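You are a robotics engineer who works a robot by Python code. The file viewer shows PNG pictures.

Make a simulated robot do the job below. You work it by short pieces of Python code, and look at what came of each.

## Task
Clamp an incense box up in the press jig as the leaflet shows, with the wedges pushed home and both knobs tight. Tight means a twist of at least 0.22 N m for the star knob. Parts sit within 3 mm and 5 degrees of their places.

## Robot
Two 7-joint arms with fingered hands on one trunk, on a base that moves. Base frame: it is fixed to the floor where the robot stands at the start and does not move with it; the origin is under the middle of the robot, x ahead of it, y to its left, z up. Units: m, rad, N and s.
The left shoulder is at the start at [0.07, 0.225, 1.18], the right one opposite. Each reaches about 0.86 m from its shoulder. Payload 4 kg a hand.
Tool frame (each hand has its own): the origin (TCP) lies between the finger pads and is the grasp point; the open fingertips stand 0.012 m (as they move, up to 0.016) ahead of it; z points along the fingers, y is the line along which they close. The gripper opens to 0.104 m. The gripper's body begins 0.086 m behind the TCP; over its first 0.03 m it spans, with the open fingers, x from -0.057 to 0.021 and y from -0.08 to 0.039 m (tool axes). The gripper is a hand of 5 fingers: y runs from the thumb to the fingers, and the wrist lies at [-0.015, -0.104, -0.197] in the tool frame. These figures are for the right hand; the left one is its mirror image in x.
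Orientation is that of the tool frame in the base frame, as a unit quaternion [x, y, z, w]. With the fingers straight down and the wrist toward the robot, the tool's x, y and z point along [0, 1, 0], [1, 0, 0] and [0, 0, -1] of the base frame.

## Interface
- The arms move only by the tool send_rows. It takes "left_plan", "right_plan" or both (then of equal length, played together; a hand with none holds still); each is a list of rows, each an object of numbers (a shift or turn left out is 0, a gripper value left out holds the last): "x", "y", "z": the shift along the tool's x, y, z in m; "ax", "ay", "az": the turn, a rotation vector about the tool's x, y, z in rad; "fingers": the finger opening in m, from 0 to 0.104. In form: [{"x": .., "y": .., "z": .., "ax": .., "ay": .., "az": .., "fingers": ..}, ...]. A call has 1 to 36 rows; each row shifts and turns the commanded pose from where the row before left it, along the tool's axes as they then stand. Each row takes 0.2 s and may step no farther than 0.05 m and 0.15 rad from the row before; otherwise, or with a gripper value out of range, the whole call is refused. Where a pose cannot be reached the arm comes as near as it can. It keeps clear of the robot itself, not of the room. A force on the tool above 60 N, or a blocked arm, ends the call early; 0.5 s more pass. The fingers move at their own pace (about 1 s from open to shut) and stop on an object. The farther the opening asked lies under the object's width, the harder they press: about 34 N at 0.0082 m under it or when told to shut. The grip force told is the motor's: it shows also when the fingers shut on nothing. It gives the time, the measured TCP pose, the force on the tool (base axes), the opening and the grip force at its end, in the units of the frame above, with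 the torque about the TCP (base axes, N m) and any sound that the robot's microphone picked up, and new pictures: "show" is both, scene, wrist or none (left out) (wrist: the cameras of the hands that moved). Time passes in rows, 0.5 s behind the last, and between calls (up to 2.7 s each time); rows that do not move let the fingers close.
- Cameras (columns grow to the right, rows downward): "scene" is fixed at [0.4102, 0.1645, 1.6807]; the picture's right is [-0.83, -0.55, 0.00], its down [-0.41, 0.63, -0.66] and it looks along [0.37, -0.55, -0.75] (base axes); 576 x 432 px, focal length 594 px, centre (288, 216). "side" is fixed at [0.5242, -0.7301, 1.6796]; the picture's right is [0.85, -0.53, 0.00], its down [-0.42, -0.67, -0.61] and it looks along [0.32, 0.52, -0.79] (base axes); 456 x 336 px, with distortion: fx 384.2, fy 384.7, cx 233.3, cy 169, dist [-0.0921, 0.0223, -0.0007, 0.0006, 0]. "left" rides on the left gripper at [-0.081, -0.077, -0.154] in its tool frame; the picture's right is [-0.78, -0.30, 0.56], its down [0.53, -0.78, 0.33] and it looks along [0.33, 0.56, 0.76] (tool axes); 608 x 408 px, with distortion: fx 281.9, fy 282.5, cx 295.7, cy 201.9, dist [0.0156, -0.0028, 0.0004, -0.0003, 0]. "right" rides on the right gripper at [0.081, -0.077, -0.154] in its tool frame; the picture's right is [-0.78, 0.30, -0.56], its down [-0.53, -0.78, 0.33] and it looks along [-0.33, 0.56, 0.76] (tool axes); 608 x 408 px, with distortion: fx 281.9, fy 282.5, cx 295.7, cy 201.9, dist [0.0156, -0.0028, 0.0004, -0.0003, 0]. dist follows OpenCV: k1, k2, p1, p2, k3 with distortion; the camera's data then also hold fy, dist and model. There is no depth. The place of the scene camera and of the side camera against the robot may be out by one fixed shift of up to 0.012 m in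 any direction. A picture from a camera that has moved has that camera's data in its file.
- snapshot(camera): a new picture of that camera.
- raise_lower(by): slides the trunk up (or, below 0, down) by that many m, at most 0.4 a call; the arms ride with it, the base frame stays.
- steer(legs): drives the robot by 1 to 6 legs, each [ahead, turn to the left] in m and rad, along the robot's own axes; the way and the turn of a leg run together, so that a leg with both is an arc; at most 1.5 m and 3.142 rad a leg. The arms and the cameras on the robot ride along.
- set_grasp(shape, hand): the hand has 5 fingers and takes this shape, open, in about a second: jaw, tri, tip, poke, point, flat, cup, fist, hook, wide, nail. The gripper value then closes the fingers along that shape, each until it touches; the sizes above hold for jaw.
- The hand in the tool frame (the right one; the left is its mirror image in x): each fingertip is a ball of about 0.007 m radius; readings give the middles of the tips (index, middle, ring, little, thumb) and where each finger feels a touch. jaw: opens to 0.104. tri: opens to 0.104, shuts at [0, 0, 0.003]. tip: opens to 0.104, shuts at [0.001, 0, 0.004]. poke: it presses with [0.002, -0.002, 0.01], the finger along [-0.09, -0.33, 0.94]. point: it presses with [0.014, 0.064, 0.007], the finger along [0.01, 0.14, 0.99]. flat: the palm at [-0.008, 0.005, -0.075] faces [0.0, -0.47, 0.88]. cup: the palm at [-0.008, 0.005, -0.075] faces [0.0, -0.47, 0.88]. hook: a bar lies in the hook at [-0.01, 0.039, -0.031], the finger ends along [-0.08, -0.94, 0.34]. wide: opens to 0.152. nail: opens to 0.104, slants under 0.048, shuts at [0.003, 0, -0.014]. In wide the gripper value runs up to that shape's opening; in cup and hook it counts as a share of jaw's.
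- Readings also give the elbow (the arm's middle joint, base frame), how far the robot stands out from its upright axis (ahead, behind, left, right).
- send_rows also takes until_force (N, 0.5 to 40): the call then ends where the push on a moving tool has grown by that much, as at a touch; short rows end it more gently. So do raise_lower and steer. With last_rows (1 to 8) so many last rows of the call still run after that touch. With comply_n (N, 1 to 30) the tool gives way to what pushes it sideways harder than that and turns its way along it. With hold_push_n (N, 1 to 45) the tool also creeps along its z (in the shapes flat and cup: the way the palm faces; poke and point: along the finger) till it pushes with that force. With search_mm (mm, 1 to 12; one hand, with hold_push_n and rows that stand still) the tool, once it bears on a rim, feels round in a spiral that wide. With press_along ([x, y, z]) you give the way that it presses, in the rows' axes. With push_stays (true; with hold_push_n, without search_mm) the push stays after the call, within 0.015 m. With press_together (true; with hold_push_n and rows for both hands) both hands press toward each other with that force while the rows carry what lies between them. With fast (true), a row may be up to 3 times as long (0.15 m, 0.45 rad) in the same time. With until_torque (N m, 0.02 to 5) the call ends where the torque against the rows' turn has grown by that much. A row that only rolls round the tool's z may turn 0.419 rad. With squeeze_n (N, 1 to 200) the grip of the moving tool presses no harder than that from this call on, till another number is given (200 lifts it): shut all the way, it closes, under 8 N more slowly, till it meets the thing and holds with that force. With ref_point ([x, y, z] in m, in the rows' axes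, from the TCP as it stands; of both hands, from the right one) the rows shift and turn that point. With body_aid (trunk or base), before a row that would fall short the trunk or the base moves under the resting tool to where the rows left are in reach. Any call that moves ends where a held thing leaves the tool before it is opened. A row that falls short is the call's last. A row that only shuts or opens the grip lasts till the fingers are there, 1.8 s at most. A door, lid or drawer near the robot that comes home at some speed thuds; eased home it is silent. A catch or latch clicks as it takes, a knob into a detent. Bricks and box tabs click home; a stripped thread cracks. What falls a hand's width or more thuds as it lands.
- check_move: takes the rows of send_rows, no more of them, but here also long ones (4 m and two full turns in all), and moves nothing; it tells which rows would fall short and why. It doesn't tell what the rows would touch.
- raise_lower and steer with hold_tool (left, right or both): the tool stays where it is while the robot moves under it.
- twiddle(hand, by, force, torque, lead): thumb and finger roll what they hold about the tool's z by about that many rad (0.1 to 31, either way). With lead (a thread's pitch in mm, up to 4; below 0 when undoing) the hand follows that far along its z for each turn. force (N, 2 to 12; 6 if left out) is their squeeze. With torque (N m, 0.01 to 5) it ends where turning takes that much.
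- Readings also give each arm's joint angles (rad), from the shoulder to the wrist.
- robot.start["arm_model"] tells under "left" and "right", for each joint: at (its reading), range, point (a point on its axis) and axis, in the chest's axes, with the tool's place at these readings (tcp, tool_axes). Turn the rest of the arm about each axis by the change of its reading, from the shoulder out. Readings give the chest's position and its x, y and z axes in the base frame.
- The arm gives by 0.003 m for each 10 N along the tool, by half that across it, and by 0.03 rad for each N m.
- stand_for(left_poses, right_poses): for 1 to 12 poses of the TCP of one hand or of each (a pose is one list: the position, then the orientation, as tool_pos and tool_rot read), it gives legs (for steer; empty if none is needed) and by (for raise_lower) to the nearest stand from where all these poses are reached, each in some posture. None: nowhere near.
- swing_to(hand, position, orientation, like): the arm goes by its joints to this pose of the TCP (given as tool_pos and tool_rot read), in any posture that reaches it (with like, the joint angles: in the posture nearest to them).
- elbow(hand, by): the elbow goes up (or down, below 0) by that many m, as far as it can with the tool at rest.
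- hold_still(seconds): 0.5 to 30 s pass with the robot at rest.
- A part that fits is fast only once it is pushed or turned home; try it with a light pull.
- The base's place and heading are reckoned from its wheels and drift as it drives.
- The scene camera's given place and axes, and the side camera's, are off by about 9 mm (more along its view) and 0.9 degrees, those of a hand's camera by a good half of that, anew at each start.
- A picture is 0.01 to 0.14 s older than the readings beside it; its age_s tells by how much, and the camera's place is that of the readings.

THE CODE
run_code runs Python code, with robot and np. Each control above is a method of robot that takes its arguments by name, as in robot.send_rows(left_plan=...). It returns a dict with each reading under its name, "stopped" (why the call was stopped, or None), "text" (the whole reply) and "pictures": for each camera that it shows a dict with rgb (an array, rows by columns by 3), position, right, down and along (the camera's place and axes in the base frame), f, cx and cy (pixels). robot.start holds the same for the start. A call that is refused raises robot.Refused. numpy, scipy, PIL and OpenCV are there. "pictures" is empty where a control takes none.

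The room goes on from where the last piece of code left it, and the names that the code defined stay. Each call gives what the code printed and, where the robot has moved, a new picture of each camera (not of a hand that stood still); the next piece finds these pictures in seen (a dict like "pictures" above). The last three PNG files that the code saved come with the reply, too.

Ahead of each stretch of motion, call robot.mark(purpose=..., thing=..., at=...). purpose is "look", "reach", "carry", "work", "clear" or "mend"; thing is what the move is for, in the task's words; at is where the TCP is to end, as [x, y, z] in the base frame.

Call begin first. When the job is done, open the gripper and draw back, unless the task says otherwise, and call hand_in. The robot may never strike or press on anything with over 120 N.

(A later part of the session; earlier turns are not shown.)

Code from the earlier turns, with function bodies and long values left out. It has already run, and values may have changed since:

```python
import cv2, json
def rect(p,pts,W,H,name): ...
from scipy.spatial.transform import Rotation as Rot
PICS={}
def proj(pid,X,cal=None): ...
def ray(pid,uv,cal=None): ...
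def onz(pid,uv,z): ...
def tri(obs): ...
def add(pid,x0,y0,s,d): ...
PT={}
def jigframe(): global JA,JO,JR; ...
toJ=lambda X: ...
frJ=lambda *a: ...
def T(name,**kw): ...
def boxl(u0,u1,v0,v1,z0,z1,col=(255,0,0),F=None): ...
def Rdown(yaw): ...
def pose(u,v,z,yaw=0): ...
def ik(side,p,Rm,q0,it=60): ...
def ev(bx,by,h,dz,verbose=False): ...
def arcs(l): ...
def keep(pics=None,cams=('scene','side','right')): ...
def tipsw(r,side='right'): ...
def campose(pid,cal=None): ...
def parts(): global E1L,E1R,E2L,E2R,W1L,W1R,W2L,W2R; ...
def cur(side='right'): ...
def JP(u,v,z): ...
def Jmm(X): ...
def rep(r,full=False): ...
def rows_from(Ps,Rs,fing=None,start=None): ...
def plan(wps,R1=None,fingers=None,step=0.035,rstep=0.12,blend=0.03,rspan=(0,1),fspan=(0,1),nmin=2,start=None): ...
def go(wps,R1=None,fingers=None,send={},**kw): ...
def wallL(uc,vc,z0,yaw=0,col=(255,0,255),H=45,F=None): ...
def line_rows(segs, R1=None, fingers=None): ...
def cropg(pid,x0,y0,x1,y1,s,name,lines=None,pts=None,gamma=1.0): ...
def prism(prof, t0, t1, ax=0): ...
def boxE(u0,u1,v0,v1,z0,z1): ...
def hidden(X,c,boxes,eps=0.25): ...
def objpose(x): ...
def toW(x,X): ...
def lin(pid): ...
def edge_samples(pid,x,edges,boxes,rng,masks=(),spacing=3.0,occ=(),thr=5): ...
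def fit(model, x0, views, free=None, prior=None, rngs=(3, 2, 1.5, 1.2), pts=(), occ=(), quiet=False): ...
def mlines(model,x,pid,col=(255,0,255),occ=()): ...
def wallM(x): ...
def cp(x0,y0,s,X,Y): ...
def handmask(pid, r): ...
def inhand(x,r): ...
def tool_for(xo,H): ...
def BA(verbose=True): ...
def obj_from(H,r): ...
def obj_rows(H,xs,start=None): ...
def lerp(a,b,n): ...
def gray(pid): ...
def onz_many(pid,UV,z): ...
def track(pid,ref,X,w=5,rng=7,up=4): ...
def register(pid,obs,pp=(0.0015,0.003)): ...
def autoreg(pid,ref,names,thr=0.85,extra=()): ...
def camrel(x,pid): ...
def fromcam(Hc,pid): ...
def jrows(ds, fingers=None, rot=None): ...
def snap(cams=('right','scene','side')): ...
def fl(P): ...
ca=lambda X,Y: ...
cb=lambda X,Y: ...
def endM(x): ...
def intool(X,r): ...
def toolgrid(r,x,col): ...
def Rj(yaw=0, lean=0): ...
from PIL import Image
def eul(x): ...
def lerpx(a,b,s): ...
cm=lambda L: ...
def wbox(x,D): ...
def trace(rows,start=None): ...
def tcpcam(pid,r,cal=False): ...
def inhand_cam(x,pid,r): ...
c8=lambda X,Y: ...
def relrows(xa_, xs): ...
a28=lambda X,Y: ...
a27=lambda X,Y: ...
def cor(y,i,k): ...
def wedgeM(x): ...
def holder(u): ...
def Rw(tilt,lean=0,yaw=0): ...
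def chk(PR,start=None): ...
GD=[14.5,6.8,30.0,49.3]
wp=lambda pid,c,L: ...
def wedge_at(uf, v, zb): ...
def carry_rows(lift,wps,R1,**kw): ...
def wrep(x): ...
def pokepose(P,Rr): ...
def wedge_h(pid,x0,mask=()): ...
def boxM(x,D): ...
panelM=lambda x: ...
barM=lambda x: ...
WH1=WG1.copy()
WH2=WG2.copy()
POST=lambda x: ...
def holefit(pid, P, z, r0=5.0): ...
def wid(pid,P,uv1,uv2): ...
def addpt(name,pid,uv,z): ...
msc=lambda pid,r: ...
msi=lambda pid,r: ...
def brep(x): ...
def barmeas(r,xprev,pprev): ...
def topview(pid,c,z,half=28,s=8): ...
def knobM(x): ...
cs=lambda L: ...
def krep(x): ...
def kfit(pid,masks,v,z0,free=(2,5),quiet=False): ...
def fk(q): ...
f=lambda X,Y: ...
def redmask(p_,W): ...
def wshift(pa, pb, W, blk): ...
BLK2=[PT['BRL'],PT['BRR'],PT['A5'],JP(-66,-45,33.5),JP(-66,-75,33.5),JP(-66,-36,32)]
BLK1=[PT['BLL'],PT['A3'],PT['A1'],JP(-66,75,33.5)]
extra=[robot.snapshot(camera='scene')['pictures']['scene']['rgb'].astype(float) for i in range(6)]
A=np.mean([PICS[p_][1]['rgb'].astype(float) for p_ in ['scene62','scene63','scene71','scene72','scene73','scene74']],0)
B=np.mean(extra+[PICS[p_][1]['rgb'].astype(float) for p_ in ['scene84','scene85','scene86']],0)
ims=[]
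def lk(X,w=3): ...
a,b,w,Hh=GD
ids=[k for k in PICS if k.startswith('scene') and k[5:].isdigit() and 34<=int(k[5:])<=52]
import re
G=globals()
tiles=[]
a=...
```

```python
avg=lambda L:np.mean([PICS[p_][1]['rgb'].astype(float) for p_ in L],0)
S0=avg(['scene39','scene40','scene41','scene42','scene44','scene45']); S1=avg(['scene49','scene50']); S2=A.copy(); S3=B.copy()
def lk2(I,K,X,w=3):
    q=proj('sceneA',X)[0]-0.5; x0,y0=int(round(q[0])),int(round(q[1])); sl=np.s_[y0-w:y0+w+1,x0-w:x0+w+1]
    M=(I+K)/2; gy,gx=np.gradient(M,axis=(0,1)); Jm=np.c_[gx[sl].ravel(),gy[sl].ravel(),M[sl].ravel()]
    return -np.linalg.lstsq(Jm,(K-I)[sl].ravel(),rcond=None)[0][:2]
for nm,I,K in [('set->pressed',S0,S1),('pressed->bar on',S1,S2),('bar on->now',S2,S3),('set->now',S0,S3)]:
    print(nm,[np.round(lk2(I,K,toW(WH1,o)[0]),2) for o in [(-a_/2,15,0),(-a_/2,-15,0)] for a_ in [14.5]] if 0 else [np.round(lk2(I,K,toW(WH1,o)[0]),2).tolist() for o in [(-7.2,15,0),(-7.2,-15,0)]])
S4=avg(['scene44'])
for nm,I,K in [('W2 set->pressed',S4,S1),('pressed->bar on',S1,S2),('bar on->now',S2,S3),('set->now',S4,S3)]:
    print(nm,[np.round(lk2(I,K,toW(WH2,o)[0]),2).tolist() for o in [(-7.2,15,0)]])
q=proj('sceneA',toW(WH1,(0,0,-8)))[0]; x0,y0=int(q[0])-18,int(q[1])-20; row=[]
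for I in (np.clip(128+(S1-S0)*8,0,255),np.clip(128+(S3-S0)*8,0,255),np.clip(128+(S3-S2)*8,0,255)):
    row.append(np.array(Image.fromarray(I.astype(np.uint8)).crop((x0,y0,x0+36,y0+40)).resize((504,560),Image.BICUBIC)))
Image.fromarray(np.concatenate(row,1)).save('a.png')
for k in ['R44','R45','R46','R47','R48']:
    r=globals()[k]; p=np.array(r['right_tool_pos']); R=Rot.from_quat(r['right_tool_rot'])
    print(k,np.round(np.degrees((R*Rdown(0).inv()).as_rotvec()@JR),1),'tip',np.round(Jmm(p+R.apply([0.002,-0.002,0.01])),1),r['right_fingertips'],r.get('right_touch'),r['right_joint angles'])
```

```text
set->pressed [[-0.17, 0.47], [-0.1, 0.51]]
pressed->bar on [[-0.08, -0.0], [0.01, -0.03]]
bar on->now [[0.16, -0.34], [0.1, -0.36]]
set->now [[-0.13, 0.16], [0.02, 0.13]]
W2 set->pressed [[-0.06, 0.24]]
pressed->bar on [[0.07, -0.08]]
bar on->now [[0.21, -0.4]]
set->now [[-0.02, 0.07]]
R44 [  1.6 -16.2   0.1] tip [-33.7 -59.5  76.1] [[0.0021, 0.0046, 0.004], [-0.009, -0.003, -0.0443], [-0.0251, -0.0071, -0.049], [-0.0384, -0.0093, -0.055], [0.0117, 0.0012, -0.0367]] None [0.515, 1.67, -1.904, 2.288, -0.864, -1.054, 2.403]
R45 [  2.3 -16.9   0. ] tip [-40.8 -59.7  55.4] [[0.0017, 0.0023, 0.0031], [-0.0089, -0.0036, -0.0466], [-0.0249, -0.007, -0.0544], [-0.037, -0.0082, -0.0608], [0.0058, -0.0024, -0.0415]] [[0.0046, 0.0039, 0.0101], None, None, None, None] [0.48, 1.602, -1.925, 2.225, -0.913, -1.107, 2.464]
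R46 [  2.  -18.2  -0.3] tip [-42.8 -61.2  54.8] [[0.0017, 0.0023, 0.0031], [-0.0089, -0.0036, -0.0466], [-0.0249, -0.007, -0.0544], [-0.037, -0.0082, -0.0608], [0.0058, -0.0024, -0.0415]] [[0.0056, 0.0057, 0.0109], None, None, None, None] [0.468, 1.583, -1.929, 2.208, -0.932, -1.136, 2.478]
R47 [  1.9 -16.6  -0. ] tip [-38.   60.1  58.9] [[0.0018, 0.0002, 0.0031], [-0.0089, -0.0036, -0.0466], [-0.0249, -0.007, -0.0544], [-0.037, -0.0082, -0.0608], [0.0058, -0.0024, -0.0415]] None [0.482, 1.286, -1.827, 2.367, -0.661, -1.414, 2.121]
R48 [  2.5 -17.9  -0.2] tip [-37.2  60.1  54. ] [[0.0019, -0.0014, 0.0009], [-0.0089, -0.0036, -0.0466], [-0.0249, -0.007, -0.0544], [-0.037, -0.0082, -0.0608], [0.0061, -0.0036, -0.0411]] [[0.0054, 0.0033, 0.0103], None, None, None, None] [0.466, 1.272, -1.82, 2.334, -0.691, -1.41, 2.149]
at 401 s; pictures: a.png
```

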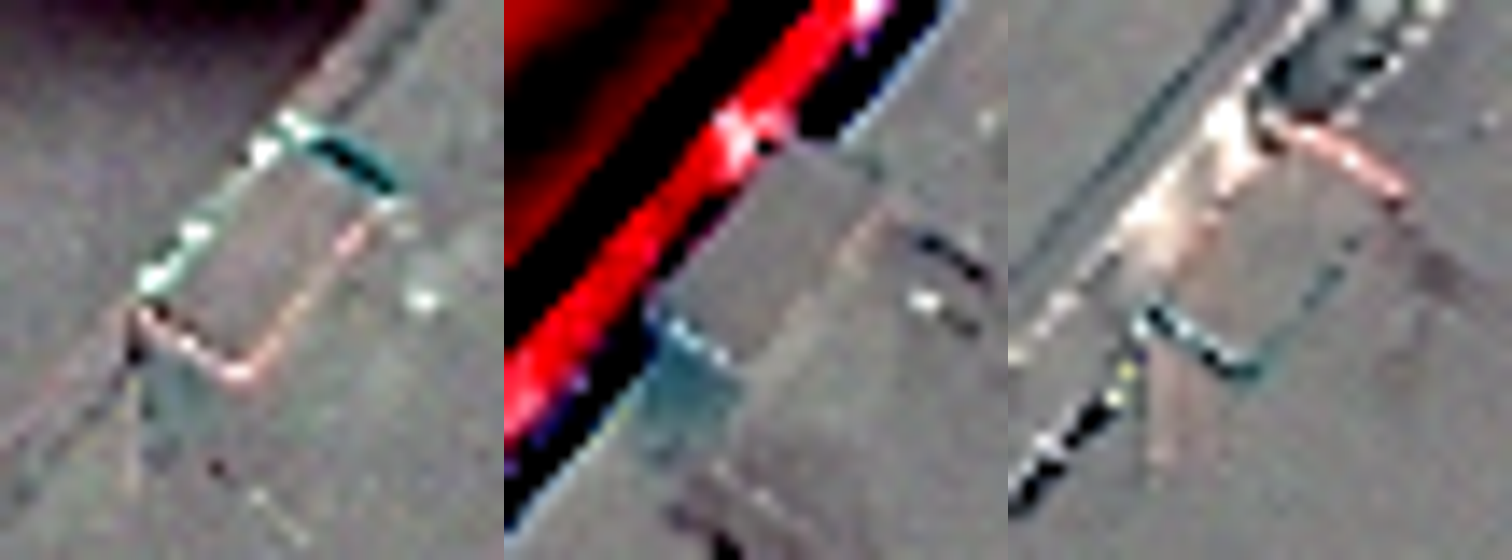

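```python
Rp=Rw(16.5,0,0); Rp=Rot.from_rotvec(JR@np.radians([2,0,0]))*Rp
print(np.round(np.degrees((Rp*Rdown(0).inv()).as_rotvec()@JR),1))
tipc=np.array([0.0019,0.002,0.0032])
Ph=JP(-36.5,-59.6,57+7+8)-Rp.apply(tipc)
robot.mark(purpose='mend',thing='right wedge',at=[float(v) for v in Ph-np.array([0,0,0.009])])
rows=plan([Ph+JR@np.array([-0.004,0,0.05]),Ph],Rp,step=0.035,blend=0.04,rspan=(0,0.75))
t=robot.check_move(right_plan=rows+[])['text']; print(len(rows),t)
if t.startswith('every row is in reach'):
    r=rep(robot.set_grasp(shape='poke',hand='right'))
    rows=plan([Ph+JR@np.array([-0.004,0,0.05]),Ph],Rp,step=0.035,blend=0.04,rspan=(0,0.75))
    if r['right_opening']>0.005 and r['right_fingertips'][0][1]>0.01: rows[0]['fingers']=0.0
    R90=rep(robot.send_rows(right_plan=rows,squeeze_n=200))
```

```text
[  2.  -16.5  -0.3]
9 every row is in reach
right fingertips at the last pose, as now bent (base frame): [[0.73, -0.385, 0.885], [0.656, -0.393, 0.915], [0.65, -0.408, 0.921], [0.647, -0.42, 0.926], [0.617, -0.38, 0.852]]
t 402.7 stopped: None | TCP(J) [ -30.6 -166.6  251.7] rot(J)deg [ 0.24  0.09 -0.74] F(J) [-0.2 -0.3 -0.5] T [-0.01 -0.   -0.02] open 0.0 gripF 0.1
    right_fingertips: [[0.0019, 0.0037, 0.0038], [-0.0089, -0.0027, -0.0424], [-0.0247, -0.0072, -0.0498], [-0.0393, -0.0094, -0.0571], [0.0091, 0.0002, -0.0393]]
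    right_joint angles: [0.602, 2.379, -1.477, 2.337, 0.393, -0.134, 1.473]
    right_elbow: [0.3742, -0.5143, 1.4877]
    trunk travel left (down, up): [-0.796, 0.144]
t 405.4 stopped: None | TCP(J) [-40.9 -61.3  72.2] rot(J)deg [  1.86 -16.32   0.13] F(J) [ 0.4  0.4 -0.1] T [0.039 0.022 0.04 ] open 0.0 gripF 0.0
    right_fingertips: [[0.0019, -0.0021, 0.0027], [-0.0085, -0.0034, -0.0473], [-0.0251, -0.0075, -0.0554], [-0.0371, -0.0083, -0.0609], [0.0067, -0.0033, -0.0408]]
    right_joint angles: [1.182, 1.653, -2.581, 2.244, -0.895, -1.051, 2.395]
    right_elbow: [0.4992, -0.5706, 1.2854]
    right joints allow a turn about the tool's z of: [1.047, -1.222]
    trunk travel left (down, up): [-0.788, 0.152]
at 405 s; pictures: scene, right, side
```

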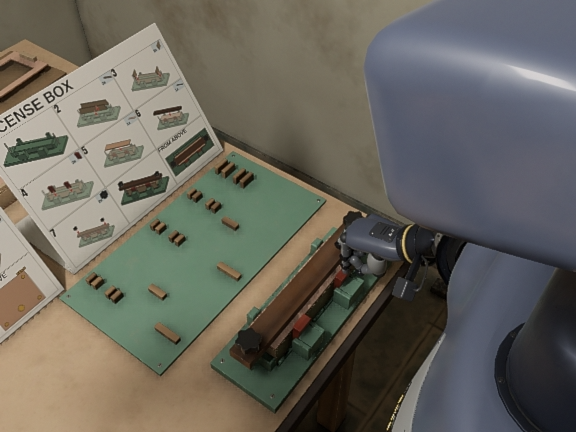

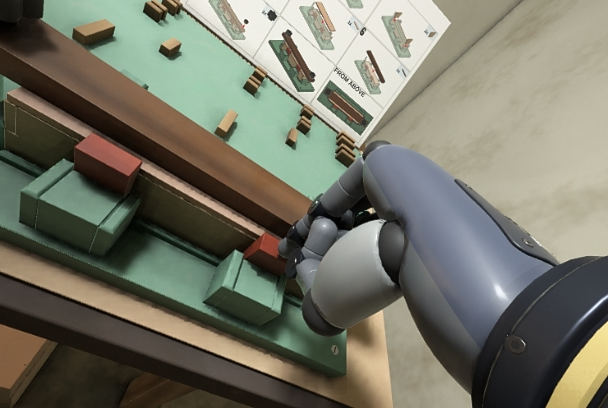

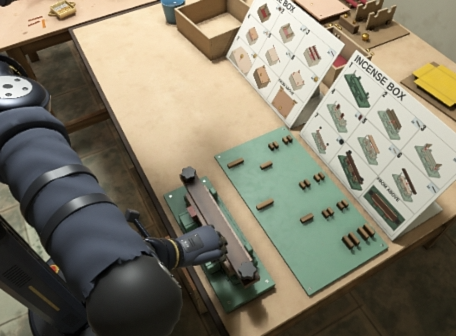

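```python
n=keep(); pid='right%d'%n
autoreg(pid,'right45',['J4','BRL','BLR','BLL','A1','A2','A3','A4','A5'],0.85)
p,R=cur(); tip=tcpcam(pid,R90,True)+R.apply(R90['right_fingertips'][0]); print('tip centre',np.round(Jmm(tip),1),np.round(Jmm(p+R.apply(R90['right_fingertips'][0])),1))
foot=JP(*Jmm(tip)[:2],57)
cropg(pid,190,180,370,340,6,'a.png',gamma=0.65,lines=mlines(wedgeM,WH2,pid)+[(tip,foot,(0,255,0))],pts=[tip])
cropg('scene%d'%n,315,225,395,305,12,'b.png',gamma=0.7,lines=mlines(wedgeM,WH2,'scene%d'%n)+[(tip,foot,(0,255,0))],pts=[tip])
cropg(pid,0,70,200,270,5,'c.png',gamma=0.65,lines=mlines(wedgeM,WH1,pid))
for p_ in ['right44','right45','right46',pid]:
    print(p_,[np.round(fit(wedgeM,W,{p_:[]},free=[0,1,2],rngs=(2,1.5,1.2),quiet=True,prior=[1,1,3,1,1,1])[:3],2) for W in (WH1,)])
```

```text
kept ['scene87', 'side87', 'right87']
[('J4', 0.95), ('BRL', 0.99), ('BLR', 0.9), ('BLL', 0.99), ('A1', 0.99), ('A2', 0.99), ('A3', 0.99), ('A4', 0.99), ('A5', 0.99)]
reg right87 shift(J,mm) [0.1 0.  0.7] rot mrad [-0.1  0.3  1.1] res [0.2 0.  0.5 0.1 0.2 0.1 0.2 0.1 0.3]
tip centre [-42.3 -59.6  69.1] [-42.2 -59.4  69.1]
right44 [array([-35.72,  60.62,  57.96])]
right45 [array([-35.54,  60.45,  57.21])]
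right46 [array([-35.39,  60.47,  57.15])]
right87 [array([-35.25,  60.68,  56.95])]
at 405 s; pictures: a.png, b.png, c.png
```

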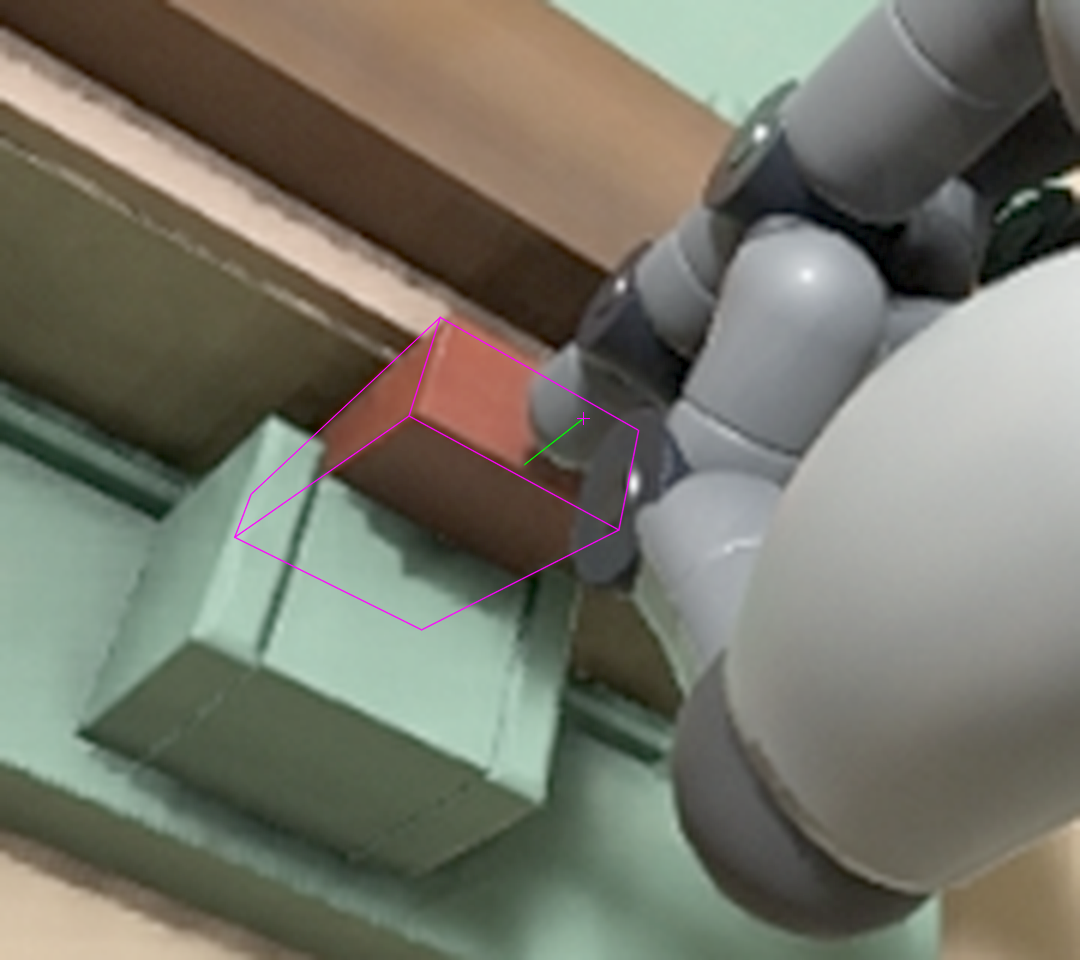

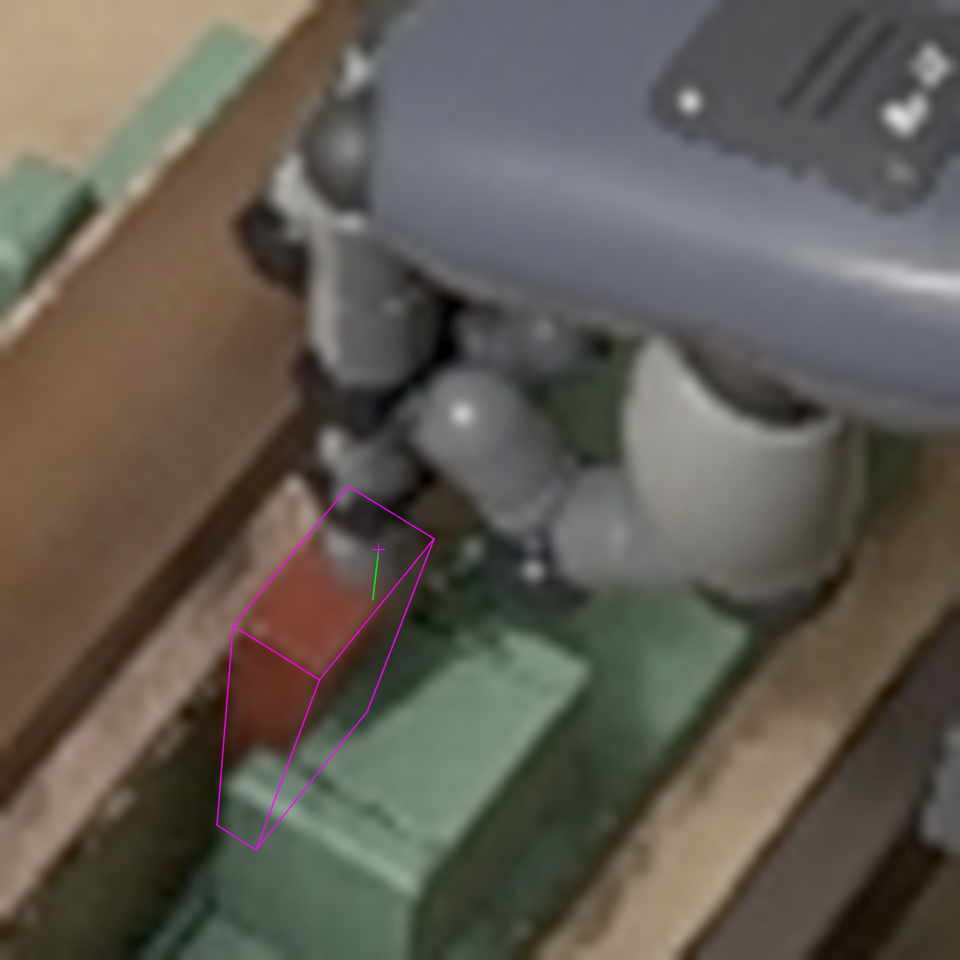

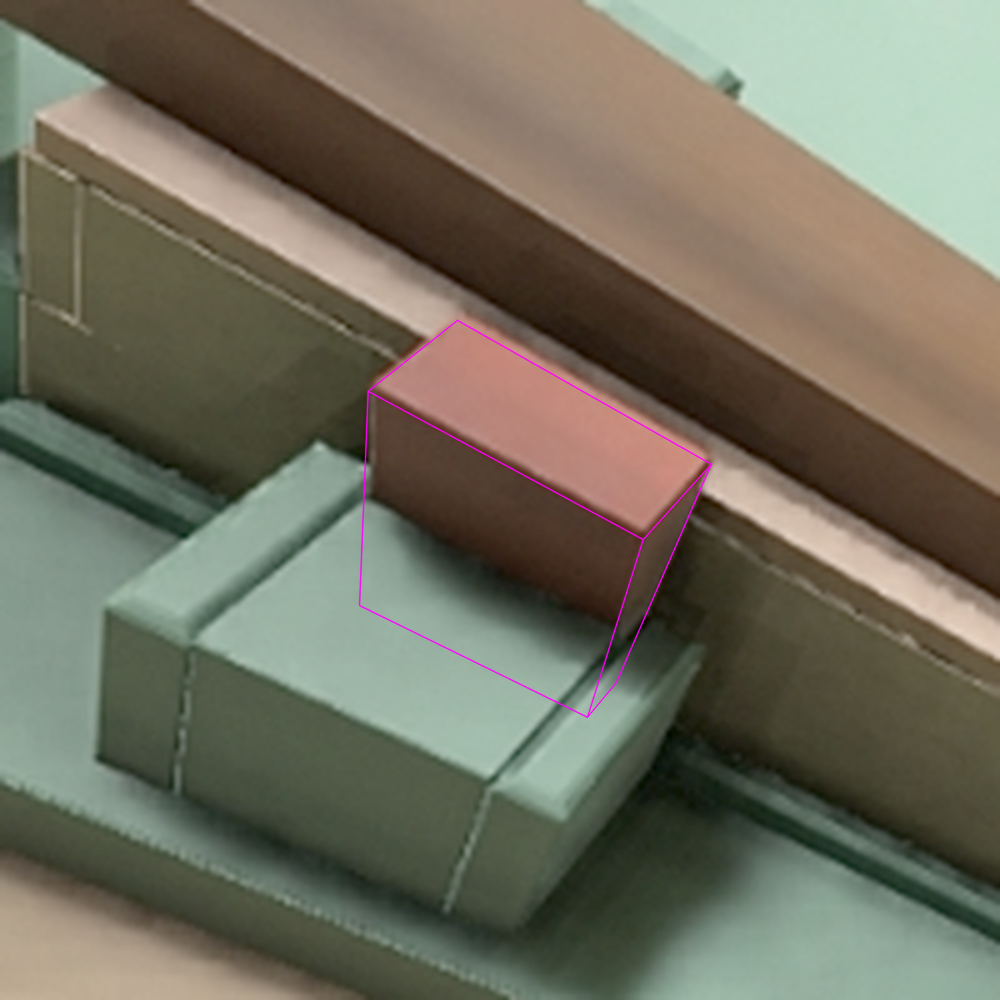

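```python
r=rep(robot.send_rows(right_plan=jrows([(4.5,0,-2.5)])))
p,R=cur(); dn=[float(v) for v in R.inv().apply([0,0,-1])]
R91=rep(robot.send_rows(right_plan=[dict() for i in range(8)],hold_push_n=40,press_along=dn,show='both')); n=keep(R91['pictures']); pid='right%d'%n
cropg(pid,190,180,370,340,6,'a.png',gamma=0.65)
p,R=cur(); print(np.round(Jmm(p+R.apply(R91['right_fingertips'][0])),1))
```

```text
t 406.0 stopped: None | TCP(J) [-36.  -62.1  69.4] rot(J)deg [  1.77 -16.24   0.13] F(J) [-0.2  0.4 -0.4] T [-0.031  0.019  0.06 ] open 0.0 gripF 0.0
    right_fingertips: [[0.0019, -0.0021, 0.0027], [-0.0085, -0.0034, -0.0473], [-0.0251, -0.0075, -0.0554], [-0.0371, -0.0083, -0.0609], [0.0067, -0.0033, -0.0408]]
    right_joint angles: [1.187, 1.639, -2.576, 2.234, -0.881, -1.049, 2.395]
    right_elbow: [0.5034, -0.572, 1.2835]
    right joints allow a turn about the tool's z of: [1.047, -1.222]
    trunk travel left (down, up): [-0.788, 0.152]
t 407.8 stopped: None | TCP(J) [-37.1 -59.5  66.1] rot(J)deg [  1.89 -18.27  -0.28] F(J) [-6.4 -5.1 40.8] T [ 0.13  -0.255 -0.04 ] open 0.0 gripF 0.1
    right_mean force: [-4.0, -4.2, 29.16]
    right_fingertips: [[0.0017, 0.0004, 0.0023], [-0.0085, -0.0034, -0.0473], [-0.0251, -0.0075, -0.0554], [-0.0371, -0.0083, -0.0609], [0.0067, -0.0033, -0.0408]]
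    right_touch: [[0.0054, 0.0043, 0.0114], -, -, -, -]
    right_joint angles: [1.134, 1.574, -2.573, 2.203, -0.909, -1.129, 2.463]
    right_elbow: [0.5215, -0.5672, 1.2739]
    right joints allow a turn about the tool's z of: [1.047, -1.222]
    trunk travel left (down, up): [-0.788, 0.152]
kept ['scene88', 'right88']
[-36.  -57.7  64.1]
at 408 s; pictures: scene, right, left, side, a.png
```

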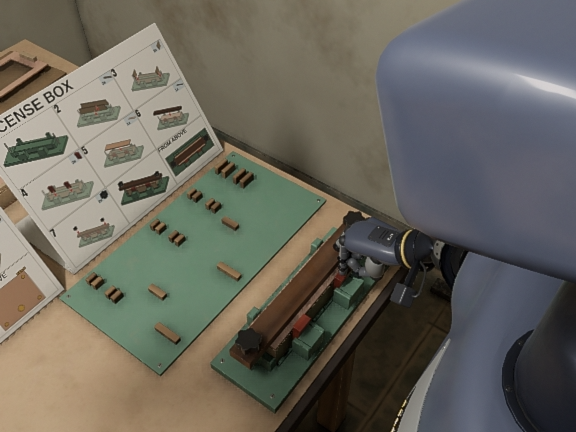

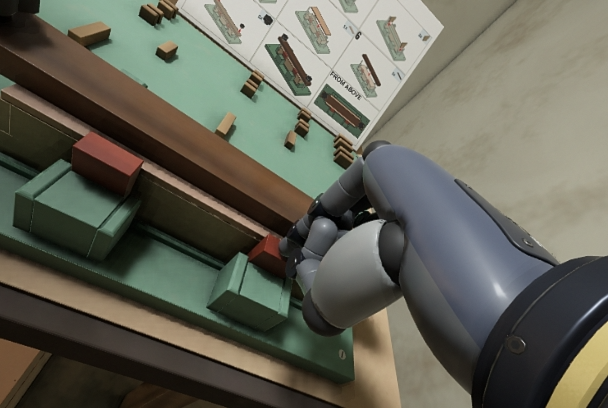

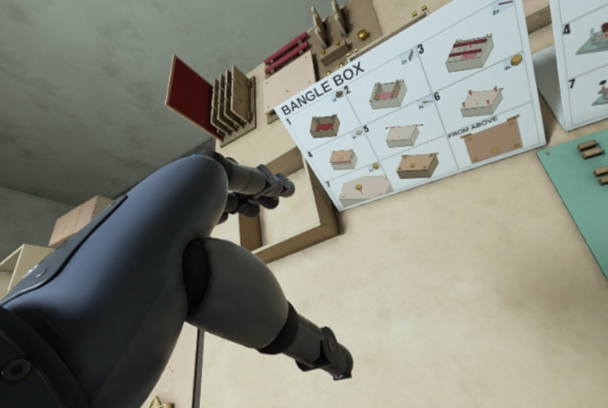

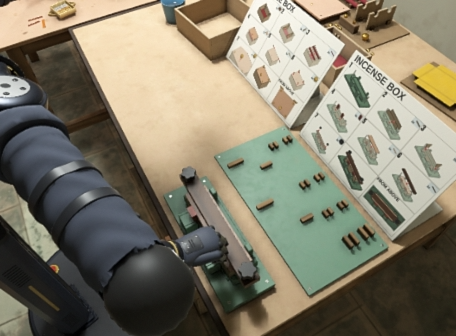

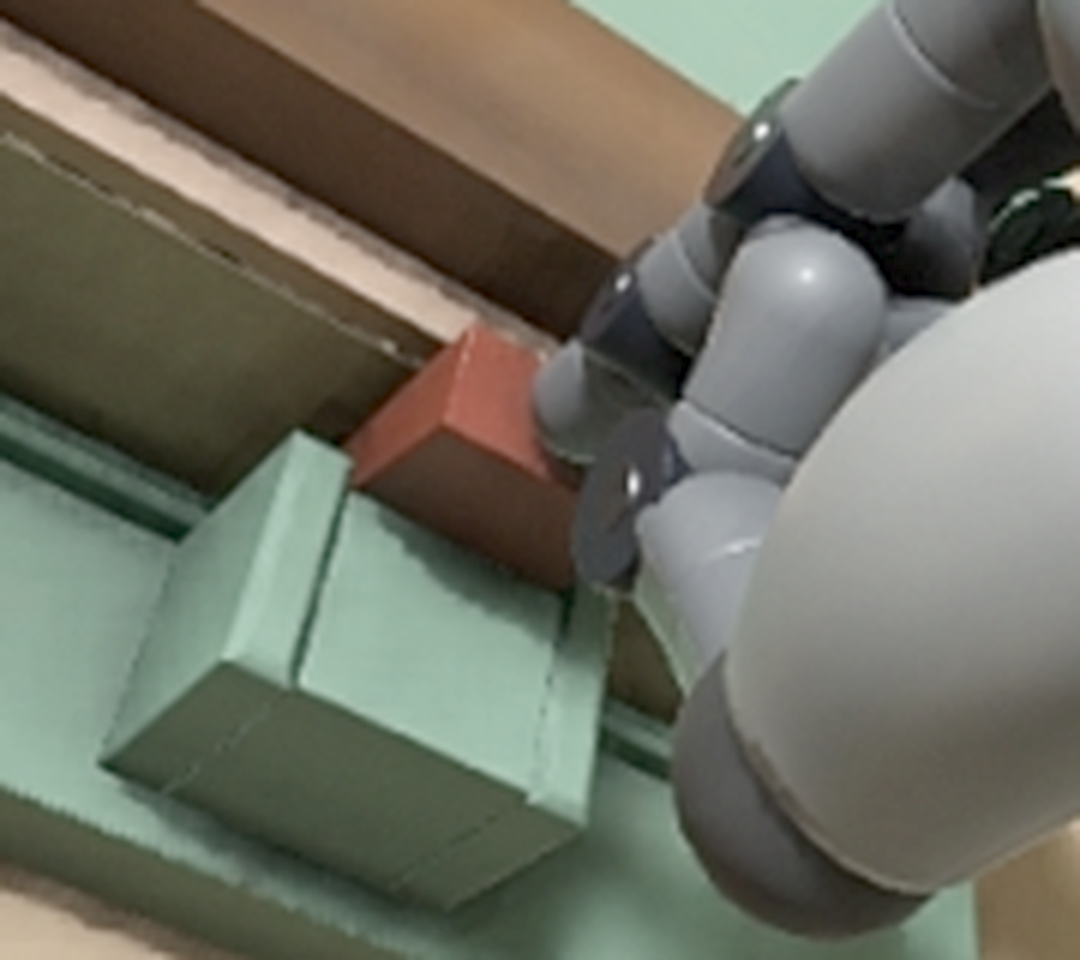

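```python
t=robot.check_move(right_plan=[dict()])['text']; 
cm=np.array(eval(t[t.index('[['):t.index(']]')+2]))[0]; p,R=cur()
off=cm-(p+R.apply(R91['right_fingertips'][0])); print('command - measured (J mm)',np.round(off@JR*1000,1))
tipc=np.array([0.0018,-0.0005,0.0027])
Ph=JP(-36.5,60.4,57+7+4)-Rp.apply(tipc)
st=(p+off,R) if np.linalg.norm(off)>0.003 else (p,R)
Rs=Rp if np.linalg.norm(off)>0.003 else R
st=(st[0],Rs)
rows=plan([JP(*(Jmm(p)+[-2,2,22])),Ph+JR@np.array([-0.002,-0.004,0.02]),Ph],Rp,step=0.028,blend=0.02,start=st)
print(len(rows),[tuple(int(v) for v in np.round(Jmm(a))) for a,b in trace(rows,st)])
t=robot.check_move(right_plan=rows)['text']; print(t); e=Jmm(np.array(eval(t[t.index('[['):t.index(']]')+2]))[0]); print('tip at the end',np.round(e,1))
if t.startswith('every row is in reach') and e[2]>65.5 and abs(e[0]+36.5)<3:
    robot.mark(purpose='mend',thing='left wedge',at=[float(v) for v in Ph-np.array([0,0,0.005])])
    R92=rep(robot.send_rows(right_plan=rows))
```

```text
command - measured (J mm) [  0.5  -1.3 -17.4]
9 [(-37, -60, 53), (-38, -59, 67), (-39, -48, 86), (-39, -23, 89), (-39, 2, 89), (-39, 27, 90), (-38, 50, 86), (-37, 57, 75), (-37, 59, 71)]
every row is in reach
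right fingertips at the last pose, as now bent (base frame): [[0.683, -0.261, 0.867], [0.665, -0.273, 0.913], [0.658, -0.289, 0.919], [0.654, -0.301, 0.924], [0.667, -0.257, 0.908]]
tip at the end [-36.   61.   68.7]
t 410.1 stopped: None | TCP(J) [-35.2  59.5  70.7] rot(J)deg [  1.78 -16.72   0.13] F(J) [0.4 0.3 0.6] T [-0.02   0.009  0.   ] open 0.0 gripF 0.1
    right_fingertips: [[0.0017, 0.0004, 0.0023], [-0.0085, -0.0034, -0.0473], [-0.0251, -0.0075, -0.0554], [-0.0371, -0.0083, -0.0609], [0.0067, -0.0033, -0.0408]]
    right_joint angles: [0.714, 1.25, -2.073, 2.356, -0.635, -1.456, 2.178]
    right_elbow: [0.5863, -0.527, 1.1981]
    right joints allow a turn about the tool's z of: [0.873, -1.222]
    trunk travel left (down, up): [-0.791, 0.149]
at 410 s; pictures: scene, right, left, side
```

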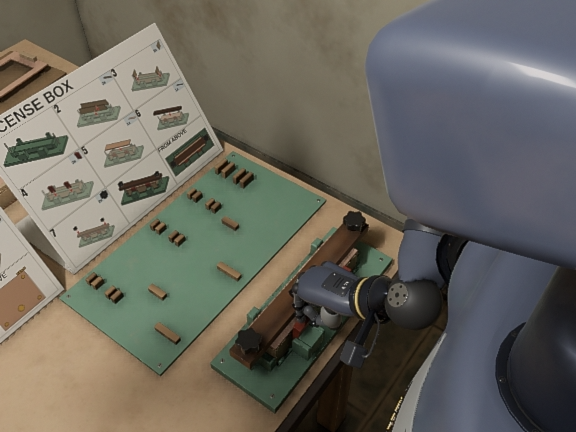

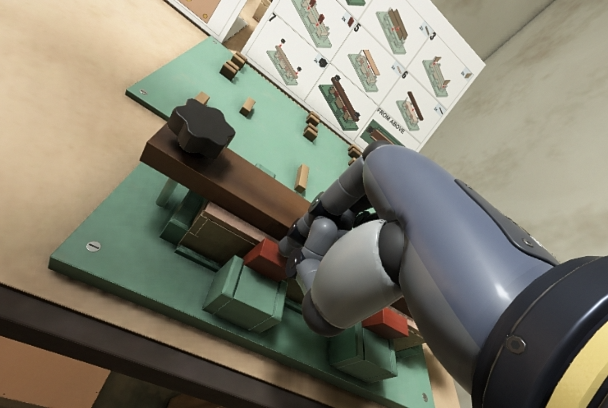

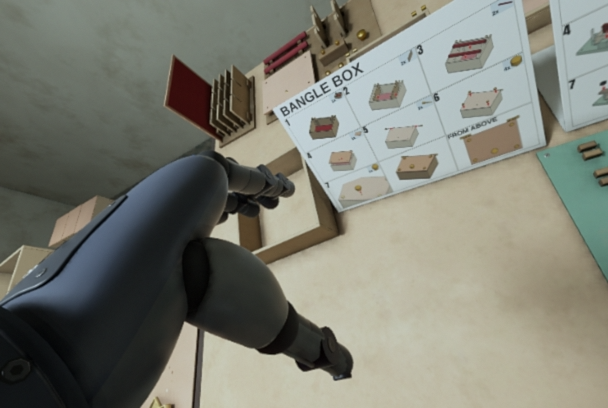

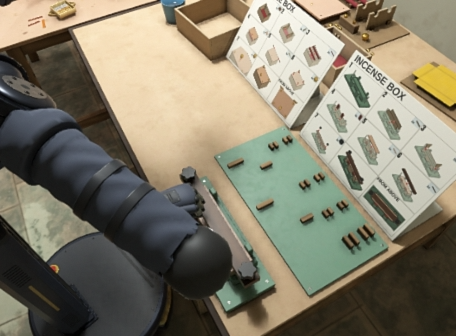

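```python
n=keep(); pid='right%d'%n
autoreg(pid,'right47',['J2','T2','T1','A1','A2','A3','A4','A5','EOT'],0.85)
p,R=cur(); tip=tcpcam(pid,R92,True)+R.apply(R92['right_fingertips'][0]); print('tip centre',np.round(Jmm(tip),1),np.round(Jmm(p+R.apply(R92['right_fingertips'][0])),1))
foot=JP(*Jmm(tip)[:2],57)
cropg(pid,190,180,370,340,6,'a.png',gamma=0.65,lines=[(tip,foot,(0,255,0))],pts=[tip])
cropg(pid,120,80,300,280,5,'b.png',gamma=0.6)
cropg('scene%d'%n,270,280,350,360,12,'c.png',gamma=0.7,lines=mlines(wedgeM,WH1,'scene%d'%n)+[(tip,foot,(0,255,0))],pts=[tip])
```

```text
kept ['scene89', 'side89', 'right89']
[('J2', 0.95), ('T1', 0.87), ('A1', 0.98), ('A2', 0.89), ('A3', 1.0), ('A4', 0.88), ('A5', 0.99)]
reg right89 shift(J,mm) [ 1.  -0.   0.1] rot mrad [ 0.4 -0.2 -1.6] res [0.2 0.1 0.5 0.3 0.1 0.3 0.2]
tip centre [-34.   60.9  68.7] [-34.2  61.2  68.7]
at 410 s; pictures: a.png, b.png, c.png
```

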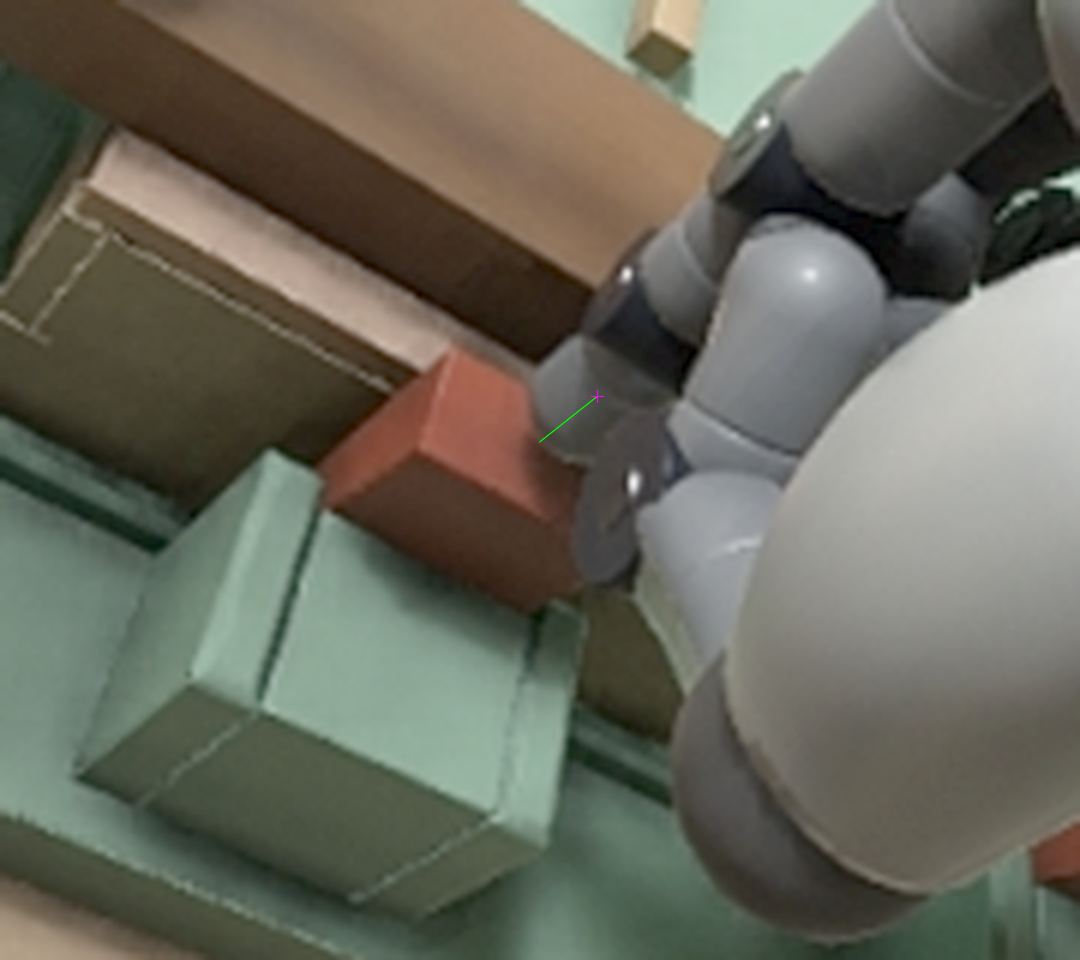

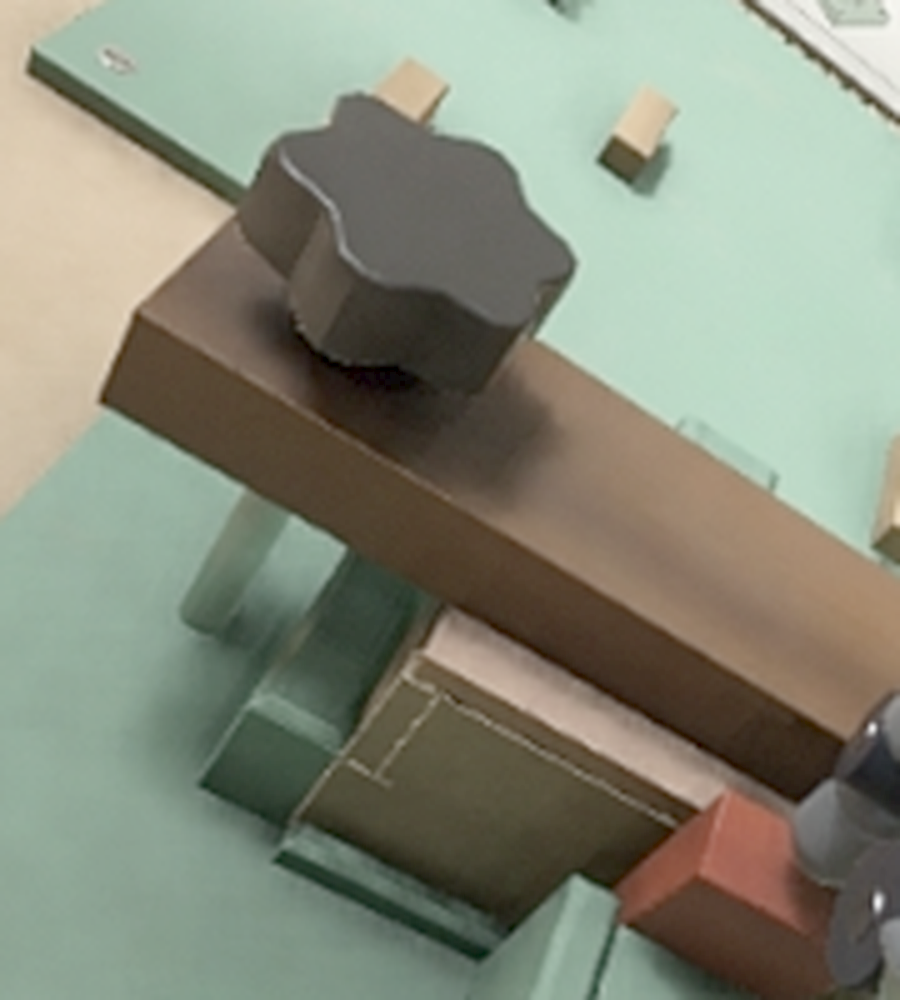

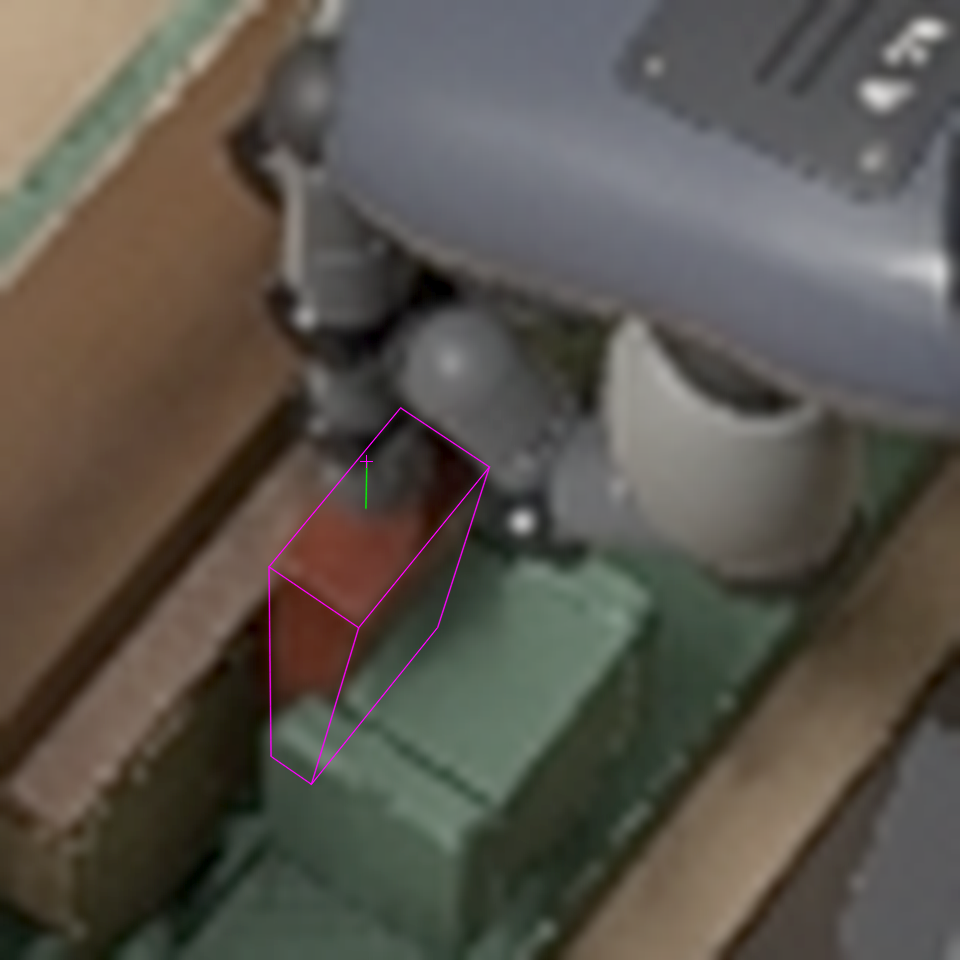

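```python
p,R=cur(); dn=[float(v) for v in R.inv().apply([0,0,-1])]
rows=jrows([(-1.8,0,0)])+[dict() for i in range(9)]
R93=rep(robot.send_rows(right_plan=rows,hold_push_n=40,press_along=dn,show='wrist')); n=keep(R93['pictures']); pid='right%d'%n
cropg(pid,190,180,370,340,6,'a.png',gamma=0.65)
p,R=cur(); print(np.round(Jmm(p+R.apply(R93['right_fingertips'][0])),1))
if R93['right_contact_force'][2]>34:
    t=robot.check_move(right_plan=[dict()])['text']; cm=np.array(eval(t[t.index('[['):t.index(']]')+2]))[0]
    off=cm-(p+R.apply(R93['right_fingertips'][0])); st=(p+off,Rp)
    Pe=JP(-45,-110,235)
    rows=plan([JP(*(Jmm(p)+[-4,0,45])),Pe],Rj(0,0),step=0.035,blend=0.03,start=st,rspan=(0.35,1))
    print(len(rows),[tuple(int(v) for v in np.round(Jmm(a))) for a,b in trace(rows,st)])
    t=robot.check_move(right_plan=rows)['text']; print(t)
    if t.startswith('every row is in reach'):
        robot.mark(purpose='clear',thing='press jig',at=[float(v) for v in Pe])
        R94=rep(robot.send_rows(right_plan=rows))
```

```text
t 412.5 stopped: None | TCP(J) [-37.4  59.3  65.1] rot(J)deg [  2.46 -18.18  -0.12] F(J) [-2.5 -5.2 37.3] T [ 0.149 -0.244 -0.01 ] open 0.0 gripF 0.1
    right_mean force: [-3.47, -5.04, 33.97]
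    right_fingertips: [[0.0017, 0.0004, 0.0023], [-0.0085, -0.0034, -0.0473], [-0.0251, -0.0075, -0.0554], [-0.0371, -0.0083, -0.0609], [0.0067, -0.0033, -0.0408]]
    right_touch: [[0.0049, 0.0049, 0.0101], -, -, -, -]
    right_joint angles: [0.684, 1.227, -2.068, 2.321, -0.674, -1.47, 2.211]
    right_elbow: [0.5877, -0.524, 1.192]
    right joints allow a turn about the tool's z of: [1.222, -1.396]
    trunk travel left (down, up): [-0.791, 0.149]
kept ['right90']
[-36.3  61.1  63.1]
11 [(-38, 59, 53), (-39, 59, 69), (-41, 58, 95), (-42, 40, 124), (-42, 12, 145), (-43, -16, 166), (-44, -44, 186), (-44, -72, 207), (-45, -93, 222), (-45, -106, 232), (-45, -110, 235)]
right hand would fall short: row 4, 5, 6, 7, 8, 9, 10, 11 (row 4: joint 4 at its end (1 is at the shoulder); short by 0.007 m and 0.0 rad; another posture of the arm reaches the last pose; with body_aid the robot looks for a place from which the rows are in reach)
right fingertips at the last pose, as now bent (base frame): [[0.668, -0.429, 1.032], [0.665, -0.439, 1.082], [0.66, -0.455, 1.09], [0.658, -0.467, 1.096], [0.665, -0.423, 1.076]]
at 412 s; pictures: scene, right, left, side, a.png
```

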